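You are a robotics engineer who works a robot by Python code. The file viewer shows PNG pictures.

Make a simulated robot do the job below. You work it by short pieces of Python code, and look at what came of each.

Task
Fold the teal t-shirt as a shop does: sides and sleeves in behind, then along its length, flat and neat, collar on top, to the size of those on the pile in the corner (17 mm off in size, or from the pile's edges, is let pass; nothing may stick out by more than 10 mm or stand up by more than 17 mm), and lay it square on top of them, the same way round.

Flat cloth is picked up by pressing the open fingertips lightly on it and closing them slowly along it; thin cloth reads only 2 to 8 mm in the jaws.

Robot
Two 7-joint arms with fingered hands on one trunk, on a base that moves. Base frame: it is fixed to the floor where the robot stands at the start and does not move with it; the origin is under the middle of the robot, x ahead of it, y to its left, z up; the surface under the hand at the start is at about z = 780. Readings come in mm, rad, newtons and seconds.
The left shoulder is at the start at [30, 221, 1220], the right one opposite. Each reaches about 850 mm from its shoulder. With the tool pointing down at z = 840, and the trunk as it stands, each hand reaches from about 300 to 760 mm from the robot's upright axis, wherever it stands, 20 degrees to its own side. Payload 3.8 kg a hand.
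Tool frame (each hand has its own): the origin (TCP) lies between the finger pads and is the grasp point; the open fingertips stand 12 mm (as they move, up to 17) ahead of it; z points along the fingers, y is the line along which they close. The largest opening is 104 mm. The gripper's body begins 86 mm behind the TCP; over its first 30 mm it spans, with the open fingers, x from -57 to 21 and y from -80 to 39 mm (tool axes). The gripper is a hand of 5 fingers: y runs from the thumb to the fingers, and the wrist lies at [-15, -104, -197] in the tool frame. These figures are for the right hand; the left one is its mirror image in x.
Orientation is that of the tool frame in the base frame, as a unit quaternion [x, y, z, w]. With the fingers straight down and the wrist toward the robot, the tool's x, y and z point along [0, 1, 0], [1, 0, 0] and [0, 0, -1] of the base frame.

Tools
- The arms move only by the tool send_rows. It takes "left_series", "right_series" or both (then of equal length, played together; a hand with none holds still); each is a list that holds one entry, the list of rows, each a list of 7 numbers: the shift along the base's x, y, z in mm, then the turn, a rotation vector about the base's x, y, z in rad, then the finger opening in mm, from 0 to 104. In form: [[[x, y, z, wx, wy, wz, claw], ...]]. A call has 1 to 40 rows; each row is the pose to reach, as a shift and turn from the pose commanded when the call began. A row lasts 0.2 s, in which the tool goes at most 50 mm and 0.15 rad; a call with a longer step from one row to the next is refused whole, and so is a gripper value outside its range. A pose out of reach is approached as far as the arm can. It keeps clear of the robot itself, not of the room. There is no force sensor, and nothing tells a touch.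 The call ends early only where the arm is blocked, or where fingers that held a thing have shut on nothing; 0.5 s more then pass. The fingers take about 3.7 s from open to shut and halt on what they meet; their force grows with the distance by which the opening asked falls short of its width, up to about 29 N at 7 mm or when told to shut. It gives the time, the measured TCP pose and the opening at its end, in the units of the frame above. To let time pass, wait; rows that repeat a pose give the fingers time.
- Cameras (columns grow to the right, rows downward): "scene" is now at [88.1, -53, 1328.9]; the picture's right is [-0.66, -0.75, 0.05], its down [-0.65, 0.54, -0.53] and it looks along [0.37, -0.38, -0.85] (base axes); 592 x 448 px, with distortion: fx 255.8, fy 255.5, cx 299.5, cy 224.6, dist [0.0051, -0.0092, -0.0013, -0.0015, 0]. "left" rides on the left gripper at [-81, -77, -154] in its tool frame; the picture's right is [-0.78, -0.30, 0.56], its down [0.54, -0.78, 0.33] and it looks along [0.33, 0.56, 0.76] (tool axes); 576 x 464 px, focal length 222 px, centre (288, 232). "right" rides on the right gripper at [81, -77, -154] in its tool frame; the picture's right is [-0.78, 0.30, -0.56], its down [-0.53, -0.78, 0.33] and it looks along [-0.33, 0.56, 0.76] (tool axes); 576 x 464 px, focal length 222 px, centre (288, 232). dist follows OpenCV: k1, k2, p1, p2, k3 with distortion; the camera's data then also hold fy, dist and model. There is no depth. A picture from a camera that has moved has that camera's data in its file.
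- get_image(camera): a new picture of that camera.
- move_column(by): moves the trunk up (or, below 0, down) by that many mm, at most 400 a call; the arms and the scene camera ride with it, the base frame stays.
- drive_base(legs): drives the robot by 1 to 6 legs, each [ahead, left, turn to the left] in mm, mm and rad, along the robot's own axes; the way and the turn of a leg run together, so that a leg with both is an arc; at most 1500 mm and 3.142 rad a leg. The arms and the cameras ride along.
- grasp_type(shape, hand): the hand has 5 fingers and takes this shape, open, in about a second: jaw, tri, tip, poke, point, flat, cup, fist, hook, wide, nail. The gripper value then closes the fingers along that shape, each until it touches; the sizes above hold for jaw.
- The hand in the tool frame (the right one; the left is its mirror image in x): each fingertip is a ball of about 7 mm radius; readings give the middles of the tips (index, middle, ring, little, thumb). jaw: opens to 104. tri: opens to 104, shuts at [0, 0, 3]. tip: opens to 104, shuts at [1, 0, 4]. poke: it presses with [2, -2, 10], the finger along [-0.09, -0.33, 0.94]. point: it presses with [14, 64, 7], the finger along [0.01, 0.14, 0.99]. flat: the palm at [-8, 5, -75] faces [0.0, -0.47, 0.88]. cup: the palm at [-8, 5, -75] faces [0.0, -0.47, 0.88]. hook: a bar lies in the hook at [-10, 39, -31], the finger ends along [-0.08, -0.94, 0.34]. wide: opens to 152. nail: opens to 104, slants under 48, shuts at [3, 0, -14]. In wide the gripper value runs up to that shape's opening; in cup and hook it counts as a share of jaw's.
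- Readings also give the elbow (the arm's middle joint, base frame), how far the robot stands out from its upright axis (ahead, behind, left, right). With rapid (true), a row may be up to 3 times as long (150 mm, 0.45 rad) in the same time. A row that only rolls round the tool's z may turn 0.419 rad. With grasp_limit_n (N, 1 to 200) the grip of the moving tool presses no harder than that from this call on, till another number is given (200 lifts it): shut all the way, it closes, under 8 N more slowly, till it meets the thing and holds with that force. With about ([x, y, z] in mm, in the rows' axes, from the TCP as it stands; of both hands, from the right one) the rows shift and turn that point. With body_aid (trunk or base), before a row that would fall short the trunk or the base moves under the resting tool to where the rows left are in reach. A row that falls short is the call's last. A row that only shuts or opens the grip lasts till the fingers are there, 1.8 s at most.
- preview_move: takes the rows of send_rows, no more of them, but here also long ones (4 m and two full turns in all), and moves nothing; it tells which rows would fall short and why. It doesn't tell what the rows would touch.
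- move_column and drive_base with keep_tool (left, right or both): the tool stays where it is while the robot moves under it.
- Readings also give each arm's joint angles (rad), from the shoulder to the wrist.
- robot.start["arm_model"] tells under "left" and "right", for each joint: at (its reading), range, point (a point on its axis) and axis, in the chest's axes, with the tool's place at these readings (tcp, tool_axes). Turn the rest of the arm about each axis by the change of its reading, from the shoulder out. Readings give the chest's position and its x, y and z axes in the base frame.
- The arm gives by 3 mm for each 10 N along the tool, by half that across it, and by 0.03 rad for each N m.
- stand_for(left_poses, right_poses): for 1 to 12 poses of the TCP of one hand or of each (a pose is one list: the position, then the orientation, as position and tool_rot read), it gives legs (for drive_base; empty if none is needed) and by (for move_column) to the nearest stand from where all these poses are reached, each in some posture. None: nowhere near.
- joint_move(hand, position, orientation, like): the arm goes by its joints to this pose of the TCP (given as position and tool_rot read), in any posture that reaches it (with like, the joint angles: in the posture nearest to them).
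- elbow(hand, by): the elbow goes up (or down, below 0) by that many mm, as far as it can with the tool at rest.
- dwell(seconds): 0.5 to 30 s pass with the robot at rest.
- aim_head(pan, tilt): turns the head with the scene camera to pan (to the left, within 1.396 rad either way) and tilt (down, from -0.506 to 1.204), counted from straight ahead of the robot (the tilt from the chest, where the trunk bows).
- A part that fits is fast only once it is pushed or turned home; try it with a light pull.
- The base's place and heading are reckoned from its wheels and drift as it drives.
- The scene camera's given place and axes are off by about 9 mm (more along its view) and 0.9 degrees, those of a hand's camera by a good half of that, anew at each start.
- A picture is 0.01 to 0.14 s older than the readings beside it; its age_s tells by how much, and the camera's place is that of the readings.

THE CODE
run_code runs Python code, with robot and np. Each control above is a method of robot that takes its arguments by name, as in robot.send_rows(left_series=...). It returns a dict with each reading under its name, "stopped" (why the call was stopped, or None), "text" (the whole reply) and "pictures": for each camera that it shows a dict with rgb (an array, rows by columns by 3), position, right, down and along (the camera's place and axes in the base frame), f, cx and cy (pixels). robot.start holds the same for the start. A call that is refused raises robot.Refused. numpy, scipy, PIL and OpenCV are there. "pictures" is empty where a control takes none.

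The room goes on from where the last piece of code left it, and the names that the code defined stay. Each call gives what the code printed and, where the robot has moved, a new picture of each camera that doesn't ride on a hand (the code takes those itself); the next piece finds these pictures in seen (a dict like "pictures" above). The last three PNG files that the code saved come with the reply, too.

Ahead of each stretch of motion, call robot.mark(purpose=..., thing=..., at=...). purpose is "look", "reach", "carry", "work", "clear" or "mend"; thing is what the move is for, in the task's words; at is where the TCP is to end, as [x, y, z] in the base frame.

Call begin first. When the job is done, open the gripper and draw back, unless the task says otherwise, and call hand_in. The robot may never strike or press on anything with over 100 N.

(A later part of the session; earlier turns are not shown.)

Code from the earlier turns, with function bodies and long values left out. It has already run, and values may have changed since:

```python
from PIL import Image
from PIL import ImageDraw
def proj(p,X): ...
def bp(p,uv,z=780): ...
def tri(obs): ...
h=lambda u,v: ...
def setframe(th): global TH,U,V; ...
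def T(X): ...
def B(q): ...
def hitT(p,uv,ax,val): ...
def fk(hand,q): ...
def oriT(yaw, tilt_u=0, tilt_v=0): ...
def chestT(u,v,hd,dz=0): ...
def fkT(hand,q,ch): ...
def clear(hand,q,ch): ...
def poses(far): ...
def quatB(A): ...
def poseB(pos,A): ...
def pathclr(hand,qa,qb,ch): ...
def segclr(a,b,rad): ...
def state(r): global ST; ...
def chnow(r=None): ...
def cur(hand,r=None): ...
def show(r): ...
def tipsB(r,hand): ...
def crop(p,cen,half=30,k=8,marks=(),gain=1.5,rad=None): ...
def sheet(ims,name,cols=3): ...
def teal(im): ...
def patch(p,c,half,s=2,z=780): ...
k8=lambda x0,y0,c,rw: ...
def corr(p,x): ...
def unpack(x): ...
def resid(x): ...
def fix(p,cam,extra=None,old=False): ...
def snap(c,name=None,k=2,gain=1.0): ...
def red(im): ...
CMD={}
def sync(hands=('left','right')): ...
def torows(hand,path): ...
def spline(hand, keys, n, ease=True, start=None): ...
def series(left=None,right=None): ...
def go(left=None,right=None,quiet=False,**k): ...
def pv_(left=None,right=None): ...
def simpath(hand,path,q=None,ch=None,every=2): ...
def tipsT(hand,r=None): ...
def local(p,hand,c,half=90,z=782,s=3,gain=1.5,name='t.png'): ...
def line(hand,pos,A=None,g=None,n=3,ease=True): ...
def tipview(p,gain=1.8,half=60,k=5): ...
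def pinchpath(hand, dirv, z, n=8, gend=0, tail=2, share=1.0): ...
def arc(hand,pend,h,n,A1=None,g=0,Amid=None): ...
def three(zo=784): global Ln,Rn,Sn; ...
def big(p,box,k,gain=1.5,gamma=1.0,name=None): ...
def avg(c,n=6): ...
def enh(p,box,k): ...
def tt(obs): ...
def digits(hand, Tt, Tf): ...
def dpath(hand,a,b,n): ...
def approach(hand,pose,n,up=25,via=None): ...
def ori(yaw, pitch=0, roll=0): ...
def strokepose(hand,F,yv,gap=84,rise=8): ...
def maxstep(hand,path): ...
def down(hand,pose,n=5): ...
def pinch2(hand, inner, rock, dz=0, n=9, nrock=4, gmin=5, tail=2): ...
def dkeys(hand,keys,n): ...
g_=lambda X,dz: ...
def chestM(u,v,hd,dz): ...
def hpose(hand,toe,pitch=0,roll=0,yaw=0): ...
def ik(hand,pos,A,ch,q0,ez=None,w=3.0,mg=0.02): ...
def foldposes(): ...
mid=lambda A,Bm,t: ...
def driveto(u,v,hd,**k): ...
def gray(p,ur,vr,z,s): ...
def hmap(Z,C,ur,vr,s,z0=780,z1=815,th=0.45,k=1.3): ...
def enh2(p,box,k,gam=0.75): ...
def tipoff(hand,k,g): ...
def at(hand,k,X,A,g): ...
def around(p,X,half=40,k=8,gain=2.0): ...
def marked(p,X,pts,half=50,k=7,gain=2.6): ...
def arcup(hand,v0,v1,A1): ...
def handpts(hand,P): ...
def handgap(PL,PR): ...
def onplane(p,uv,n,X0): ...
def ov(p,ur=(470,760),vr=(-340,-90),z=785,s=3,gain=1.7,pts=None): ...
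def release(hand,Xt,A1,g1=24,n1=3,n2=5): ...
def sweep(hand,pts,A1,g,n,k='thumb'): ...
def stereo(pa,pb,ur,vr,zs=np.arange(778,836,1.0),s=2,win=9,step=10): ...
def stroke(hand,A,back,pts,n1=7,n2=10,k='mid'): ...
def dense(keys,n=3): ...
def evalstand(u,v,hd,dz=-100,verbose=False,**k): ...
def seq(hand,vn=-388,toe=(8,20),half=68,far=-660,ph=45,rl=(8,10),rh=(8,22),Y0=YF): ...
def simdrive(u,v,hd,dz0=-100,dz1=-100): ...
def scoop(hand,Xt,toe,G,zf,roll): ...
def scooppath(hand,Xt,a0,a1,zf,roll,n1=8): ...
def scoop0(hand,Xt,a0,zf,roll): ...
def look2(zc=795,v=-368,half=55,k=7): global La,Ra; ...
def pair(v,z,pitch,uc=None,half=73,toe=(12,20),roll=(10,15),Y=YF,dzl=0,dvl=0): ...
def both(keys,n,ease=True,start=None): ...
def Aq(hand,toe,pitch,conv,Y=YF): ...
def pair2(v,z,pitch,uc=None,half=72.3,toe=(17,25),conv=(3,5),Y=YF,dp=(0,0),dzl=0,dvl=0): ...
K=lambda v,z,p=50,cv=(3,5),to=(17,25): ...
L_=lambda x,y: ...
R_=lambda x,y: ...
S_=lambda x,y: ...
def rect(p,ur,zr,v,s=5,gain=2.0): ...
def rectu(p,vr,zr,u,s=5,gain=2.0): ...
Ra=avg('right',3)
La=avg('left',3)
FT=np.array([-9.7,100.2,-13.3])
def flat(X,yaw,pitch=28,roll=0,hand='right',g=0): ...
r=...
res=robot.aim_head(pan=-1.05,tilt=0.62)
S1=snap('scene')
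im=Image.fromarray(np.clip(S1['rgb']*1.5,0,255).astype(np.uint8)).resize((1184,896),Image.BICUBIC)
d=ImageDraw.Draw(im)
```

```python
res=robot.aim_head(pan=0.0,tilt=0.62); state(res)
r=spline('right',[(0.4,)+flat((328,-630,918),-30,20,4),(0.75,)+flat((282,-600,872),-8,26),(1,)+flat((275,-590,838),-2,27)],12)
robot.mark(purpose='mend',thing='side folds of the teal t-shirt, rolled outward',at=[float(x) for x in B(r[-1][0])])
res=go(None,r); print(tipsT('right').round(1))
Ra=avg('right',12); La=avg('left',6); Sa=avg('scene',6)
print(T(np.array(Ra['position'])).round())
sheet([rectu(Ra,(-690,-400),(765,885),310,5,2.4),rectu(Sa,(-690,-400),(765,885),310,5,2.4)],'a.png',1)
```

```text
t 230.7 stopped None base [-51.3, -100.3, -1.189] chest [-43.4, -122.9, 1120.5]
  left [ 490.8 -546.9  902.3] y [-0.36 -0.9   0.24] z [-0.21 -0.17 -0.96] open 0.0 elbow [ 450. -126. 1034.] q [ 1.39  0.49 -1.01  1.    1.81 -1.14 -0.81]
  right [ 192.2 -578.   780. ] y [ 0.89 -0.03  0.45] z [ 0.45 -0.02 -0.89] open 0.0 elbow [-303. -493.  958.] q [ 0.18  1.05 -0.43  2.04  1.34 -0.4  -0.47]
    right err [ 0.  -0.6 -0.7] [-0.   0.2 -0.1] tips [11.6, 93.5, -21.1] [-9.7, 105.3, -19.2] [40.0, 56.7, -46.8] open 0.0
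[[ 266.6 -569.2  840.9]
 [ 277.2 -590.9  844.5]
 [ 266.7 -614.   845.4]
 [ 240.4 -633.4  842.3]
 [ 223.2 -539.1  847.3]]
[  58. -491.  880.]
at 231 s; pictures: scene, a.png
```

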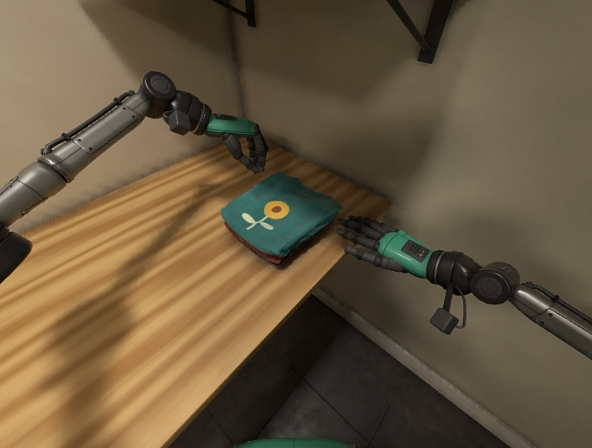

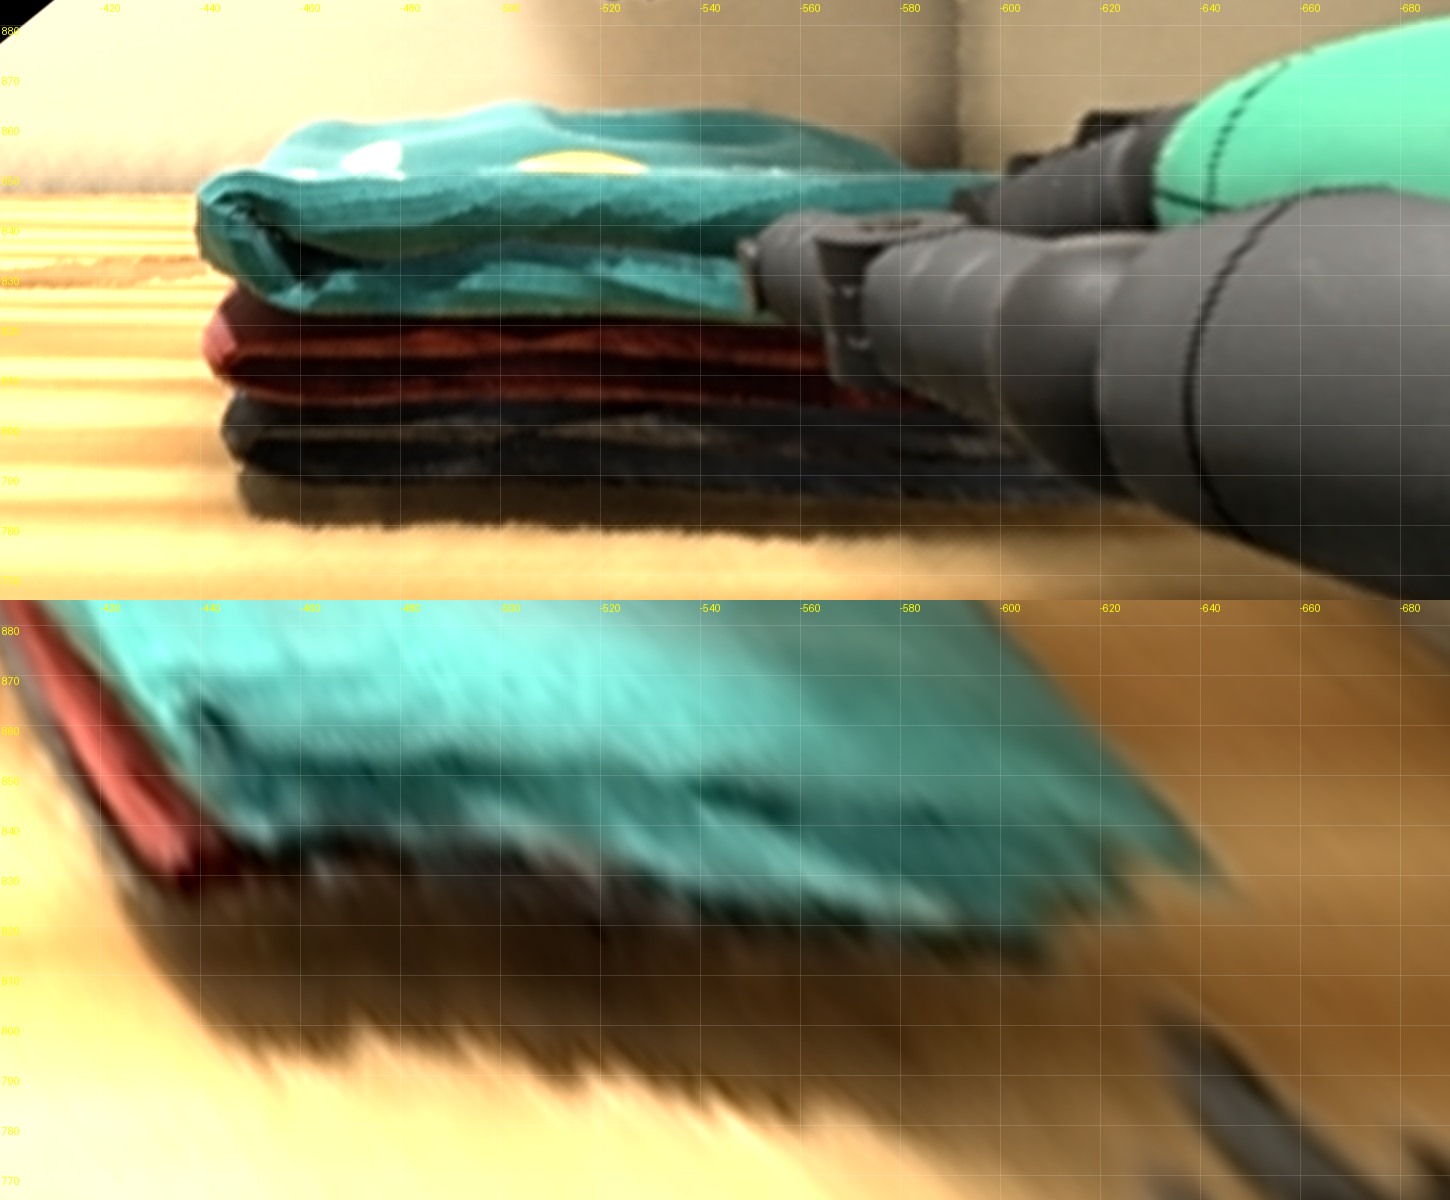

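```python
FT=np.array([-9.7,105.3,-19.2])
Pa=flat((288,-590,835),7,26,5); Pb=flat((318,-588,834.5),7,26,5)
for k,q in zip(('index','middle','ring','little','thumb'),res['right_fingertips']): print(k,(Pb[0]+Pb[1]@np.array(q)).round(1))
r=spline('right',[(0.4,)+Pa,(1,)+Pb],9,ease=False)
print(maxstep('right',r)); o=pv_(None,r)
res=go(None,r); print(tipsT('right').round(1))
def looknear(u=315):
    global Ra,La,Sa
    Ra=avg('right',8); La=avg('left',8); Sa=avg('scene',10)
    sheet([rectu(Ra,(-690,-400),(790,885),u,5,2.4)],'a.png',1)
    sheet([ov(La,z=845,ur=(260,440),vr=(-680,-420),s=3,gain=2.2,pts=list(tipsT('right'))),ov(Sa,z=840,ur=(260,440),vr=(-680,-420),s=3,gain=2.2,pts=list(tipsT('right')))],'b.png',2)
looknear()
```

```text
index [ 303.3 -568.6  832.7]
middle [ 318.  -588.   834.5]
ring [ 312.3 -612.7  833.6]
little [ 290.3 -636.7  829.2]
thumb [ 255.1 -548.3  841.8]
(np.float64(7.2), 0.059)
every row is in reach
right fingertips at the last pose, as now bent (base frame): [[90.0, -639.0, 832.0], [98.0, -662.0, 834.0], [84.0, -682.0, 833.0], [56.0, -698.0, 829.0], [51.0, -602.0, 841.0]]
t 232.9 stopped None base [-51.3, -100.3, -1.189] chest [-43.2, -123.0, 1120.2]
  left [ 490.8 -546.8  902.3] y [-0.36 -0.9   0.24] z [-0.21 -0.17 -0.96] open 0.0 elbow [ 450. -126. 1033.] q [ 1.39  0.49 -1.01  1.    1.81 -1.14 -0.81]
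  right [ 230.7 -587.6  771.4] y [0.9  0.11 0.43] z [ 0.41  0.14 -0.9 ] open 0.0 elbow [-244. -509.  930.] q [ 0.46  0.88 -0.55  1.77  1.69 -0.69 -0.86]
    right err [ 0.1 -0.3 -0.5] [-0.1  0.5 -0. ] tips [10.9, 93.6, -20.7] [-9.7, 105.3, -19.2] [40.0, 56.7, -46.8] open 0.0
[[ 304.3 -569.5  831.1]
 [ 318.7 -588.3  833.2]
 [ 312.9 -613.   832.4]
 [ 291.2 -636.9  828. ]
 [ 255.8 -548.5  841. ]]
at 233 s; pictures: scene, a.png, b.png
```

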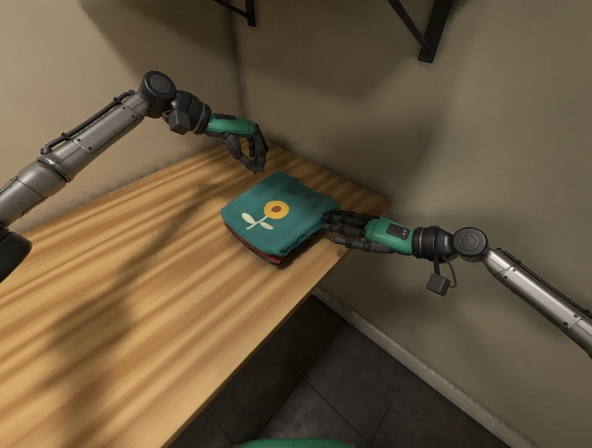

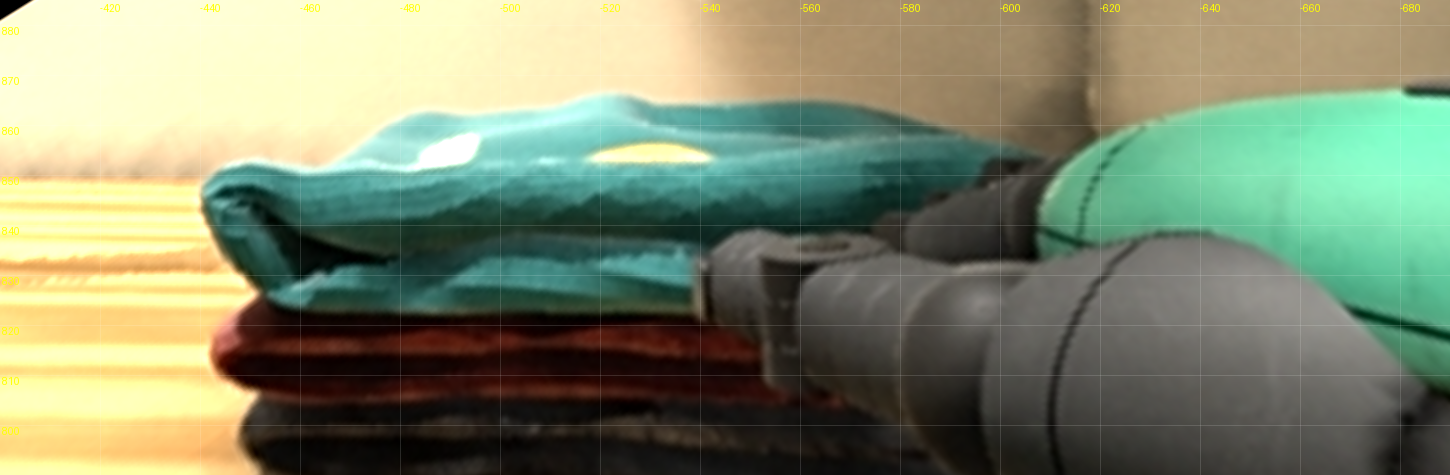

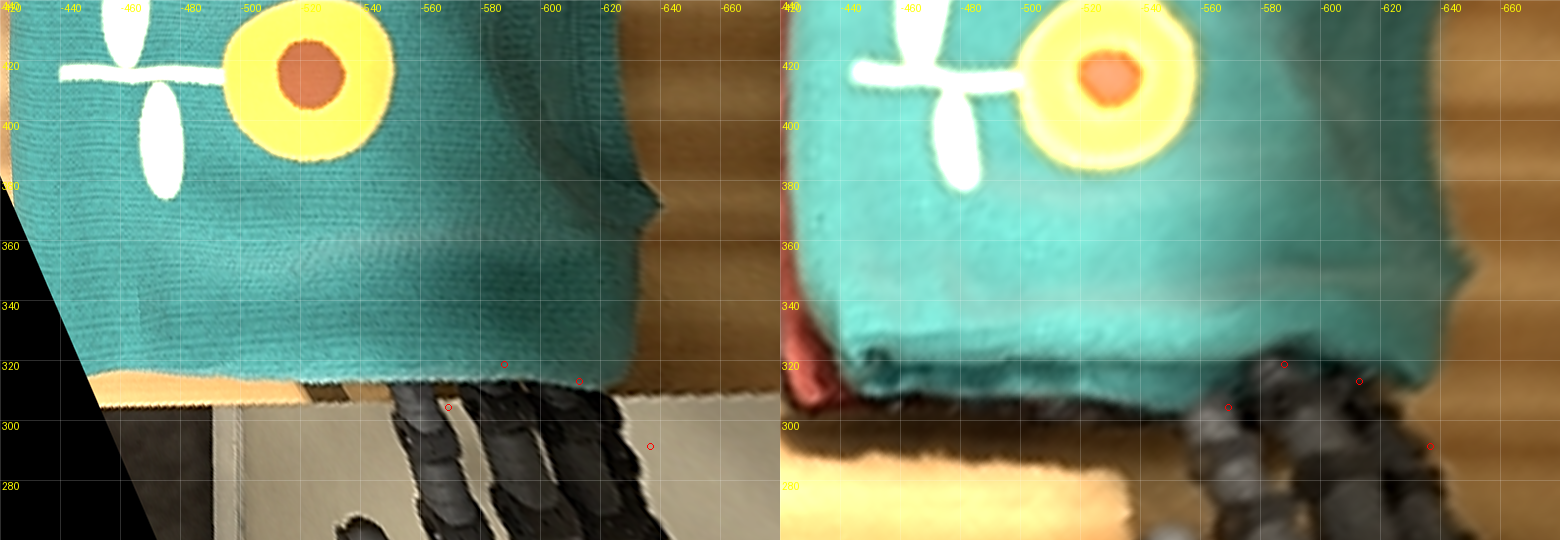

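```python
import inspect
looknear(318)
print(tipsT('right')); print(tipsT('left'))
```

```text
[[ 304.29156282 -569.50165854  831.09173796]
 [ 318.65008988 -588.29125478  833.16146586]
 [ 312.89453151 -613.02544771  832.39123999]
 [ 291.16213216 -636.88024492  827.95260637]
 [ 255.81023708 -548.49530489  840.98740169]]
[[ 481.57156654 -550.0978123   900.99413557]
 [ 498.78683174 -555.75677876  897.02037879]
 [ 515.08211179 -561.69659121  899.74846899]
 [ 529.72838673 -567.43624865  910.29517288]
 [ 491.68020587 -544.37807472  898.55692138]]
at 233 s; pictures: a.png, b.png
```

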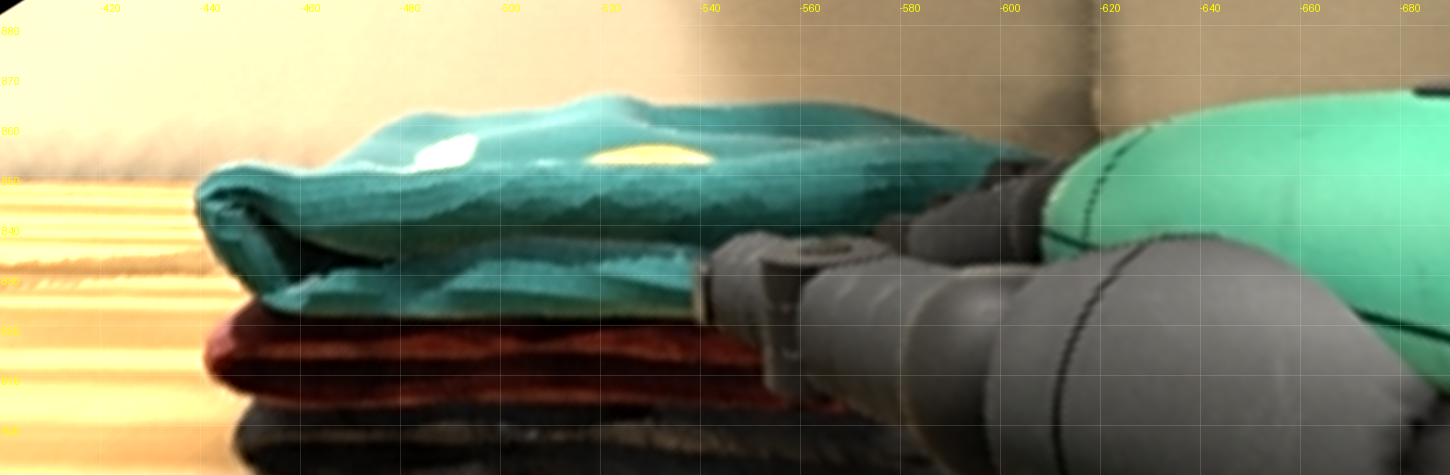

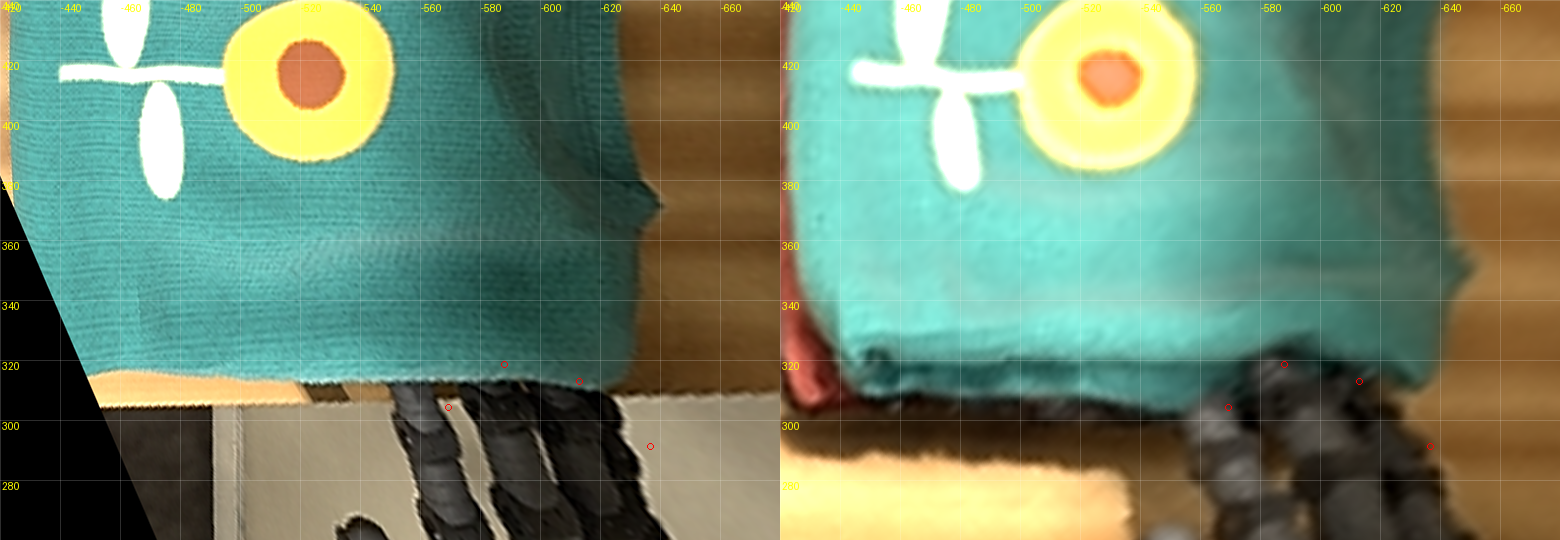

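```python
def raw(p,g=1.6,k=2):
    return Image.fromarray(np.clip(p['rgb']*g,0,255).astype(np.uint8)).resize((p['rgb'].shape[1]*k,p['rgb'].shape[0]*k),Image.BICUBIC)
raw(La).save('a.png'); raw(Ra).save('b.png'); raw(Sa).save('c.png')
print(T(np.array(La['position'])),T(np.array(Ra['position'])),T(np.array(Sa['position'])))
```

```text
[ 478.10956869 -421.42897833 1038.3636905 ] [  85.12151592 -536.25094384  880.55309555] [  95.4439201  -244.4698482  1234.53060294]
at 233 s; pictures: a.png, b.png, c.png
```

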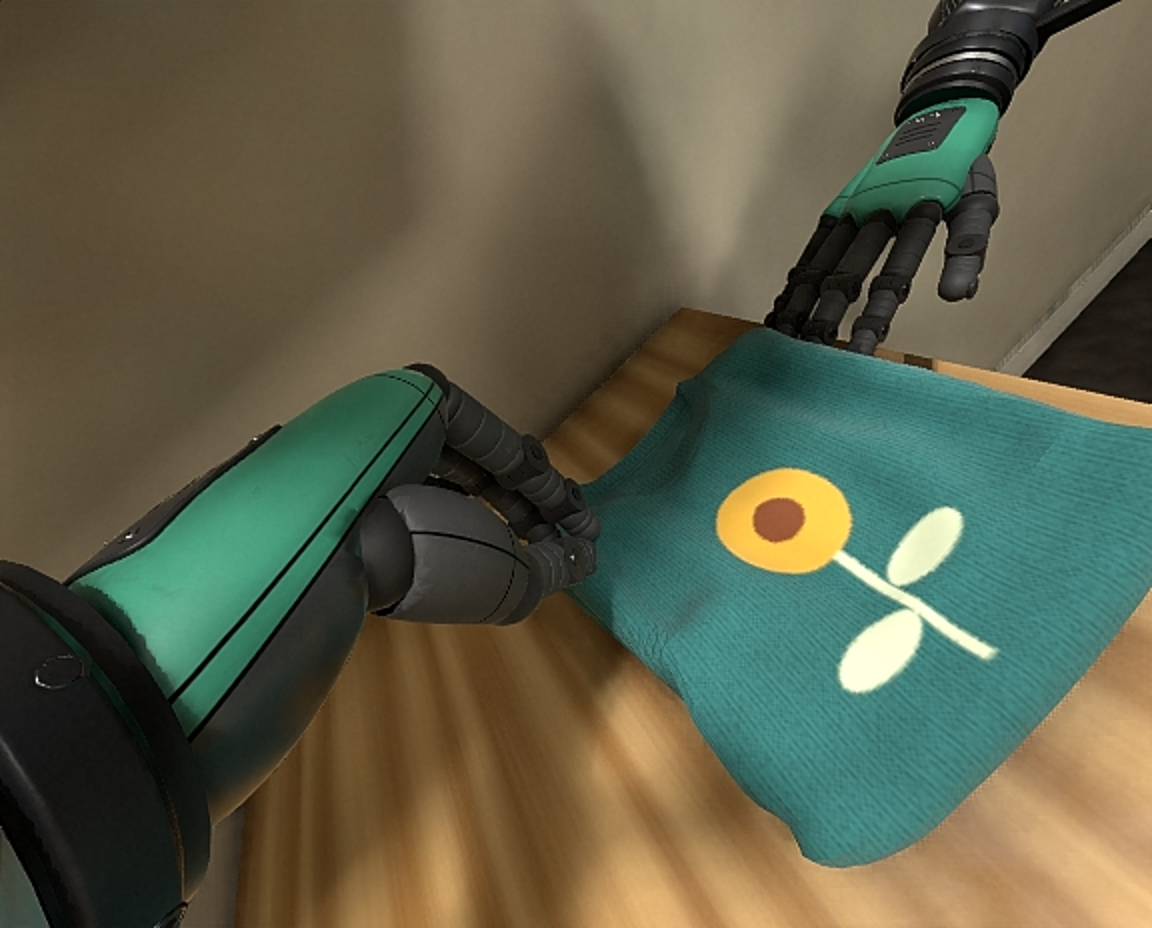

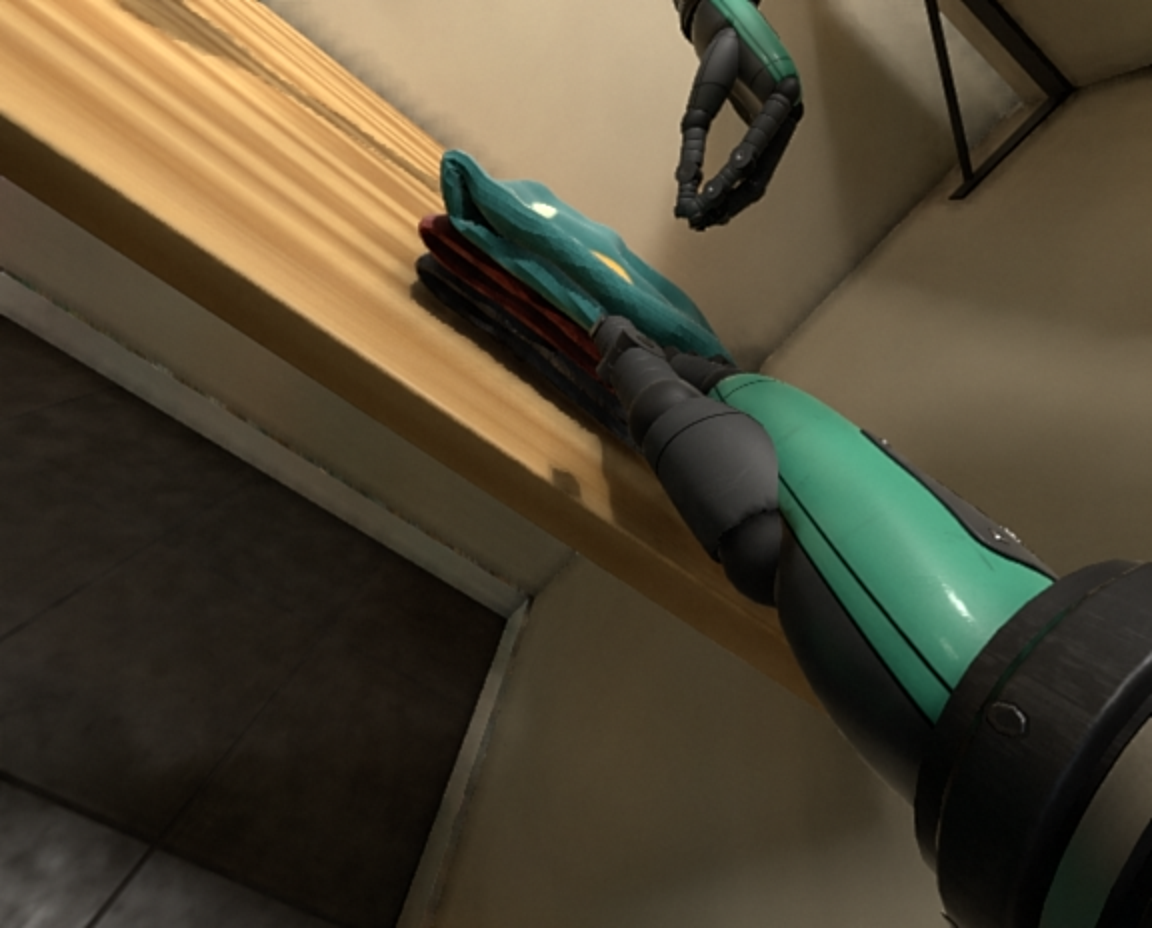

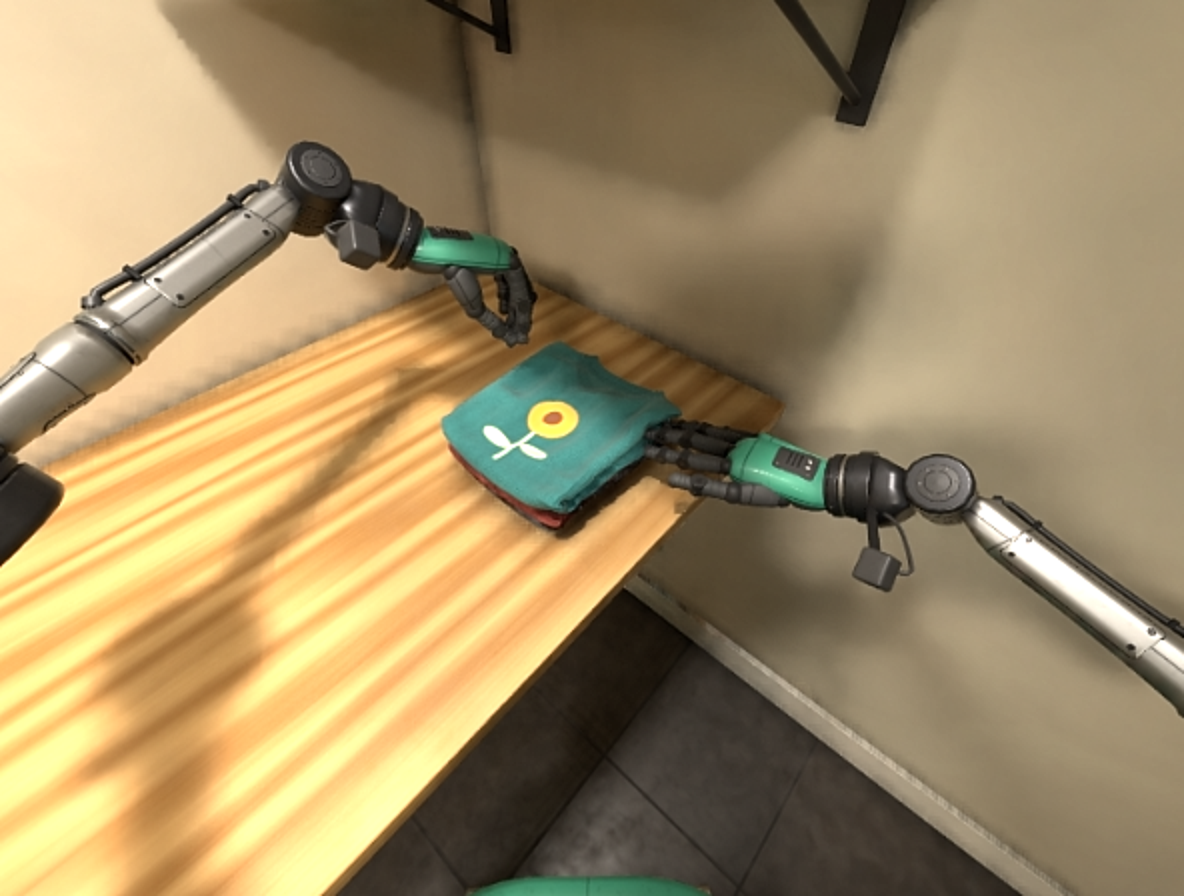

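```python
La0,Sa0,Ra0=La,Sa,Ra
tg=flat((334,-586,834.0),7,26,5)
robot.mark(purpose='mend',thing='near side fold of the teal t-shirt',at=B(tg[0]).tolist())
r=go(right=line('right',tg[0],tg[1],0,n=5))
looknear(320)
```

```text
t 234.2 stopped None base [-51.3, -100.3, -1.189] chest [-43.4, -122.9, 1120.2]
  left [ 490.7 -546.7  902.4] y [-0.36 -0.9   0.24] z [-0.21 -0.17 -0.96] open 0.0 elbow [ 450. -126. 1034.] q [ 1.39  0.49 -1.01  1.    1.81 -1.14 -0.81]
  right [ 246.8 -585.1  771.1] y [0.89 0.11 0.43] z [ 0.42  0.14 -0.9 ] open 0.0 elbow [-230. -512.  924.] q [ 0.5   0.83 -0.58  1.74  1.65 -0.69 -0.83]
    right err [ 0.2  0.2 -0.3] [0.  0.3 0. ] tips [11.1, 92.8, -20.4] [-9.7, 105.3, -19.2] [40.0, 56.7, -46.8] open 0.0
at 234 s; pictures: scene, a.png, b.png
```

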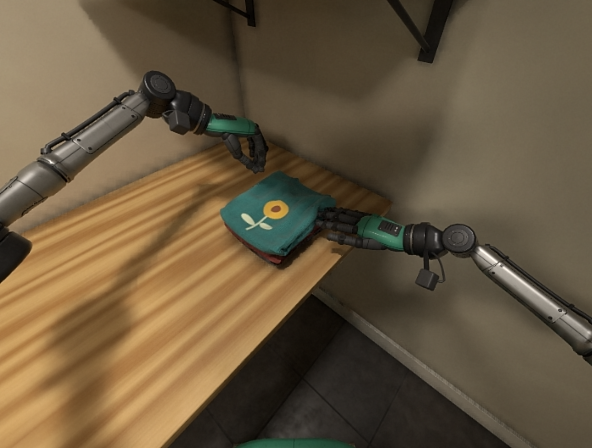

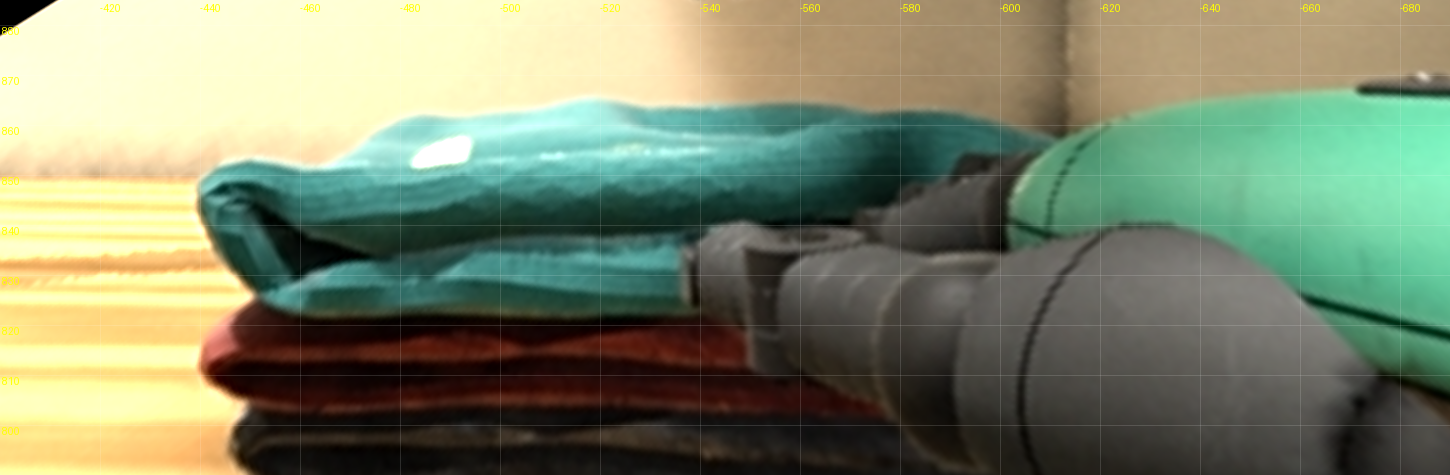

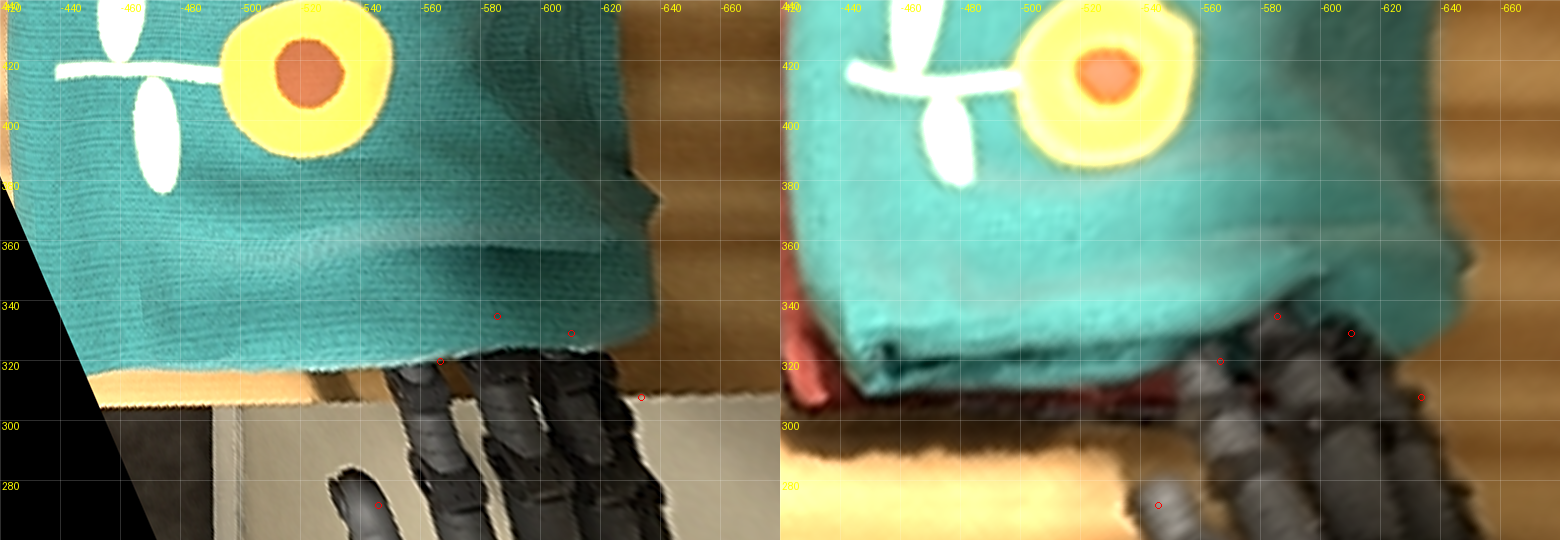

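```python
sheet([ov(La,z=848,ur=(280,540),vr=(-680,-400),s=3,gain=2.2,pts=list(tipsT('right'))),ov(Sa,z=835,ur=(280,540),vr=(-680,-400),s=3,gain=2.2,pts=list(tipsT('right')))],'b.png',2)
sheet([around(Sa,(330,-570,835),40,10,2.4),around(Sa0,(330,-570,835),40,10,2.4)],'c.png',2)
sheet([around(La,(340,-570,845),80,5,2.4),around(La0,(340,-570,845),80,5,2.4)],'a.png',2)
```

```text
at 234 s; pictures: b.png, c.png, a.png
```

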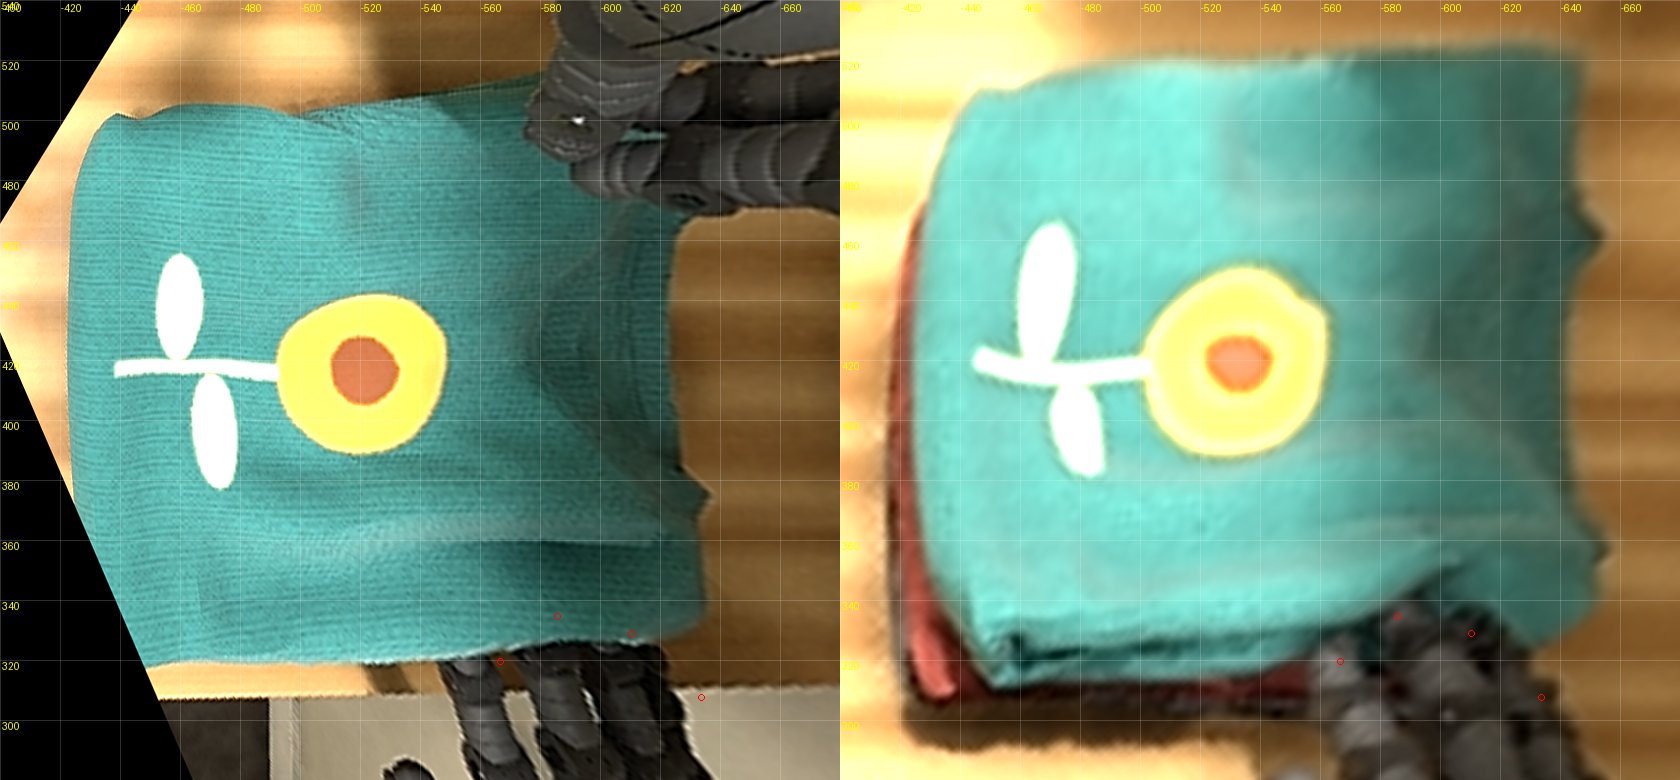

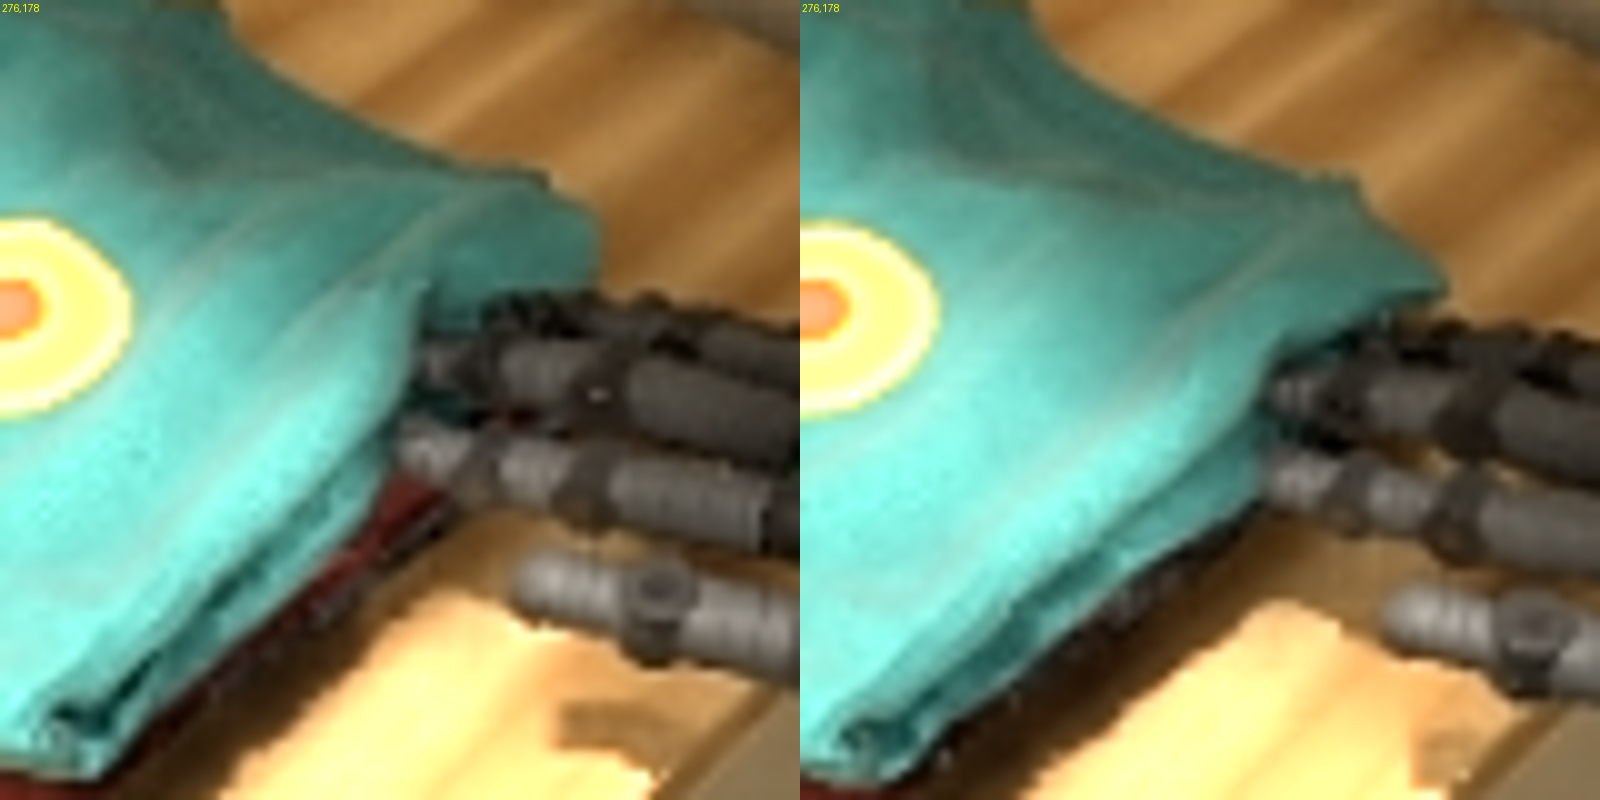

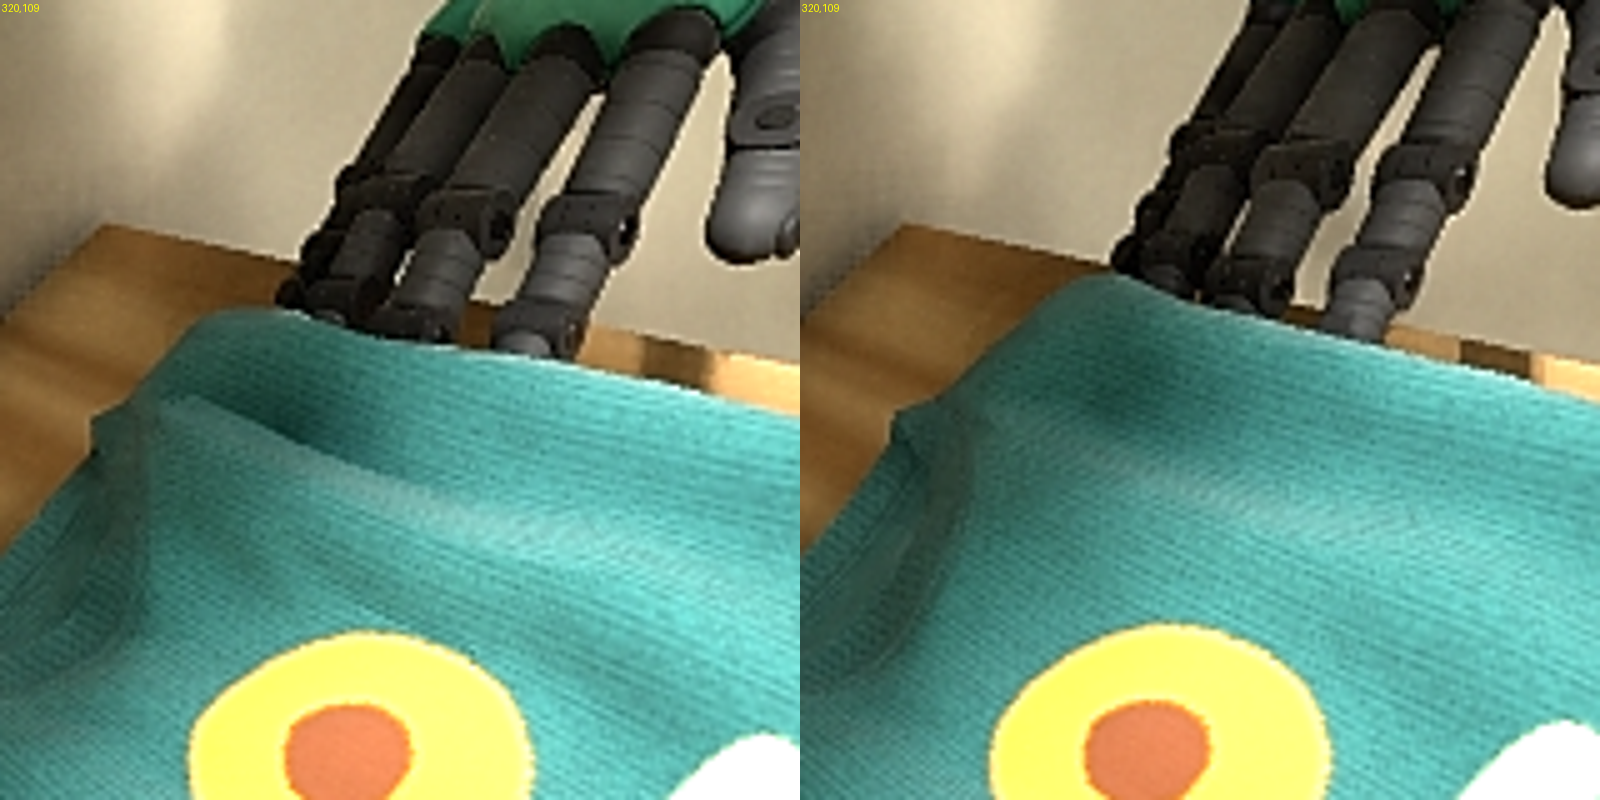

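```python
for yaw,pitch,roll in [(-112,14,8),(-112,10,0),(-125,14,4),(-135,14,4),(-100,14,4)]:
    A=hpose('left',0,pitch,roll,yaw)
    P=at('left','index',(352,-588,837),A,0)
    tips=np.array([[-6,7,4],[11,7,4],[27,8,0],[42,10,-12],[0,-8,3]])@A.T+P[0]
    print(yaw,pitch,roll,P[0].round(0),tips.round(0).tolist())
    up=(P[0]+[0,0,45],A,0)
    path=spline('left',[(0.65,*up),(1,*P)],9)
    print(maxstep('left',path) if False else '', pv_(left=path))
```

```text
-112 14 8 [ 361. -583.  838.] [[352.0, -588.0, 837.0], [367.0, -595.0, 835.0], [382.0, -601.0, 836.0], [398.0, -607.0, 846.0], [363.0, -577.0, 833.0]]
every row is in reach
left fingertips at the last pose, as now bent (base frame): [[130.0, -672.0, 837.0], [144.0, -682.0, 834.0], [157.0, -694.0, 836.0], [169.0, -704.0, 846.0], [141.0, -669.0, 835.0]]
 {'stopped': None, 'text': 'every row is in reach\nleft fingertips at the last pose, as now bent (base frame): [[130.0, -672.0, 837.0], [144.0, -682.0, 834.0], [157.0, -694.0, 836.0], [169.0, -704.0, 846.0], [141.0, -669.0, 835.0]]', 'every row is in reach': '', 'left fingertips at the last pose, as now bent (base frame)': [[130.0, -672.0, 837.0], [144.0, -682.0, 834.0], [157.0, -694.0, 836.0], [169.0, -704.0, 846.0], [141.0, -669.0, 835.0]], 'pictures': {}}
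-112 10 0 [ 360. -583.  840.] [[352.0, -588.0, 837.0], [368.0, -594.0, 837.0], [383.0, -601.0, 841.0], [396.0, -606.0, 853.0], [363.0, -576.0, 835.0]]
every row is in reach
left fingertips at the last pose, as now bent (base frame): [[130.0, -672.0, 837.0], [144.0, -682.0, 837.0], [157.0, -693.0, 841.0], [168.0, -703.0, 853.0], [141.0, -668.0, 836.0]]
 {'stopped': None, 'text': 'every row is in reach\nleft fingertips at the last pose, as now bent (base frame): [[130.0, -672.0, 837.0], [144.0, -682.0, 837.0], [157.0, -693.0, 841.0], [168.0, -703.0, 853.0], [141.0, -668.0, 836.0]]', 'every row is in reach': '', 'left fingertips at the last pose, as now bent (base frame)': [[130.0, -672.0, 837.0], [144.0, -682.0, 837.0], [157.0, -693.0, 841.0], [168.0, -703.0, 853.0], [141.0, -668.0, 836.0]], 'pictures': {}}
-125 14 4 [ 362. -585.  839.] [[352.0, -588.0, 837.0], [366.0, -598.0, 836.0], [379.0, -607.0, 839.0], [392.0, -616.0, 850.0], [365.0, -579.0, 834.0]]
every row is in reach
left fingertips at the last pose, as now bent (base frame): [[130.0, -672.0, 837.0], [141.0, -685.0, 835.0], [152.0, -699.0, 838.0], [161.0, -711.0, 849.0], [142.0, -671.0, 835.0]]
 {'stopped': None, 'text': 'every row is in reach\nleft fingertips at the last pose, as now bent (base frame): [[130.0, -672.0, 837.0], [141.0, -685.0, 835.0], [152.0, -699.0, 838.0], [161.0, -711.0, 849.0], [142.0, -671.0, 835.0]]', 'every row is in reach': '', 'left fingertips at the last pose, as now bent (base frame)': [[130.0, -672.0, 837.0], [141.0, -685.0, 835.0], [152.0, -699.0, 838.0], [161.0, -711.0, 849.0], [142.0, -671.0, 835.0]], 'pictures': {}}
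-135 14 4 [ 362. -587.  839.] [[352.0, -588.0, 837.0], [364.0, -600.0, 836.0], [375.0, -612.0, 839.0], [387.0, -622.0, 850.0], [367.0, -582.0, 834.0]]
every row is in reach
left fingertips at the last pose, as now bent (base frame): [[130.0, -672.0, 837.0], [139.0, -687.0, 835.0], [147.0, -702.0, 838.0], [154.0, -716.0, 849.0], [142.0, -674.0, 835.0]]
 {'stopped': None, 'text': 'every row is in reach\nleft fingertips at the last pose, as now bent (base frame): [[130.0, -672.0, 837.0], [139.0, -687.0, 835.0], [147.0, -702.0, 838.0], [154.0, -716.0, 849.0], [142.0, -674.0, 835.0]]', 'every row is in reach': '', 'left fingertips at the last pose, as now bent (base frame)': [[130.0, -672.0, 837.0], [139.0, -687.0, 835.0], [147.0, -702.0, 838.0], [154.0, -716.0, 849.0], [142.0, -674.0, 835.0]], 'pictures': {}}
-100 14 4 [ 360. -581.  839.] [[352.0, -588.0, 837.0], [369.0, -591.0, 836.0], [385.0, -594.0, 839.0], [400.0, -596.0, 850.0], [361.0, -574.0, 834.0]]
every row is in reach
left fingertips at the last pose, as now bent (base frame): [[130.0, -672.0, 837.0], [145.0, -679.0, 835.0], [161.0, -687.0, 838.0], [175.0, -694.0, 849.0], [140.0, -666.0, 835.0]]
 {'stopped': None, 'text': 'every row is in reach\nleft fingertips at the last pose, as now bent (base frame): [[130.0, -672.0, 837.0], [145.0, -679.0, 835.0], [161.0, -687.0, 838.0], [175.0, -694.0, 849.0], [140.0, -666.0, 835.0]]', 'every row is in reach': '', 'left fingertips at the last pose, as now bent (base frame)': [[130.0, -672.0, 837.0], [145.0, -679.0, 835.0], [161.0, -687.0, 838.0], [175.0, -694.0, 849.0], [140.0, -666.0, 835.0]], 'pictures': {}}
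at 234 s; pictures: scene
```

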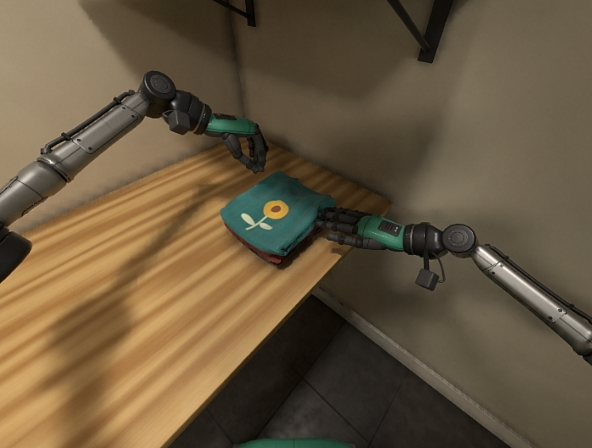

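```python
A=hpose('left',0,10,4,-112)
P=at('left','index',(357,-589,840),A,0)
robot.mark(purpose='mend',thing='near side fold of the teal t-shirt',at=B(P[0]).tolist())
path=spline('left',[(0.55,P[0]+[4,1,42],A,0),(0.8,P[0]+[0,0,14],A,0),(1,*P)],10)
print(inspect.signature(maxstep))
r=go(left=path)
looknear(325)
raw(La).save('c.png')
```

```text
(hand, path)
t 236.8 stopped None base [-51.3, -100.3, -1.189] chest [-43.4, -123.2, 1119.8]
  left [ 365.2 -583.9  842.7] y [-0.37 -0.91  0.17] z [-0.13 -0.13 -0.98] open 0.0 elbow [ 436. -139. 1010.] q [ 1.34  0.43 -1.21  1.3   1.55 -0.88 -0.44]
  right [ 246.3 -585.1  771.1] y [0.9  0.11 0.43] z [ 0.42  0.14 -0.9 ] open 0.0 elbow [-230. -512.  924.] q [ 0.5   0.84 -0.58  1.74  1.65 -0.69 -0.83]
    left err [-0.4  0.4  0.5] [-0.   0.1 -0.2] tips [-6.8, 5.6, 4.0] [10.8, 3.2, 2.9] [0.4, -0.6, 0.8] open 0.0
at 237 s; pictures: scene, a.png, b.png, c.png
```

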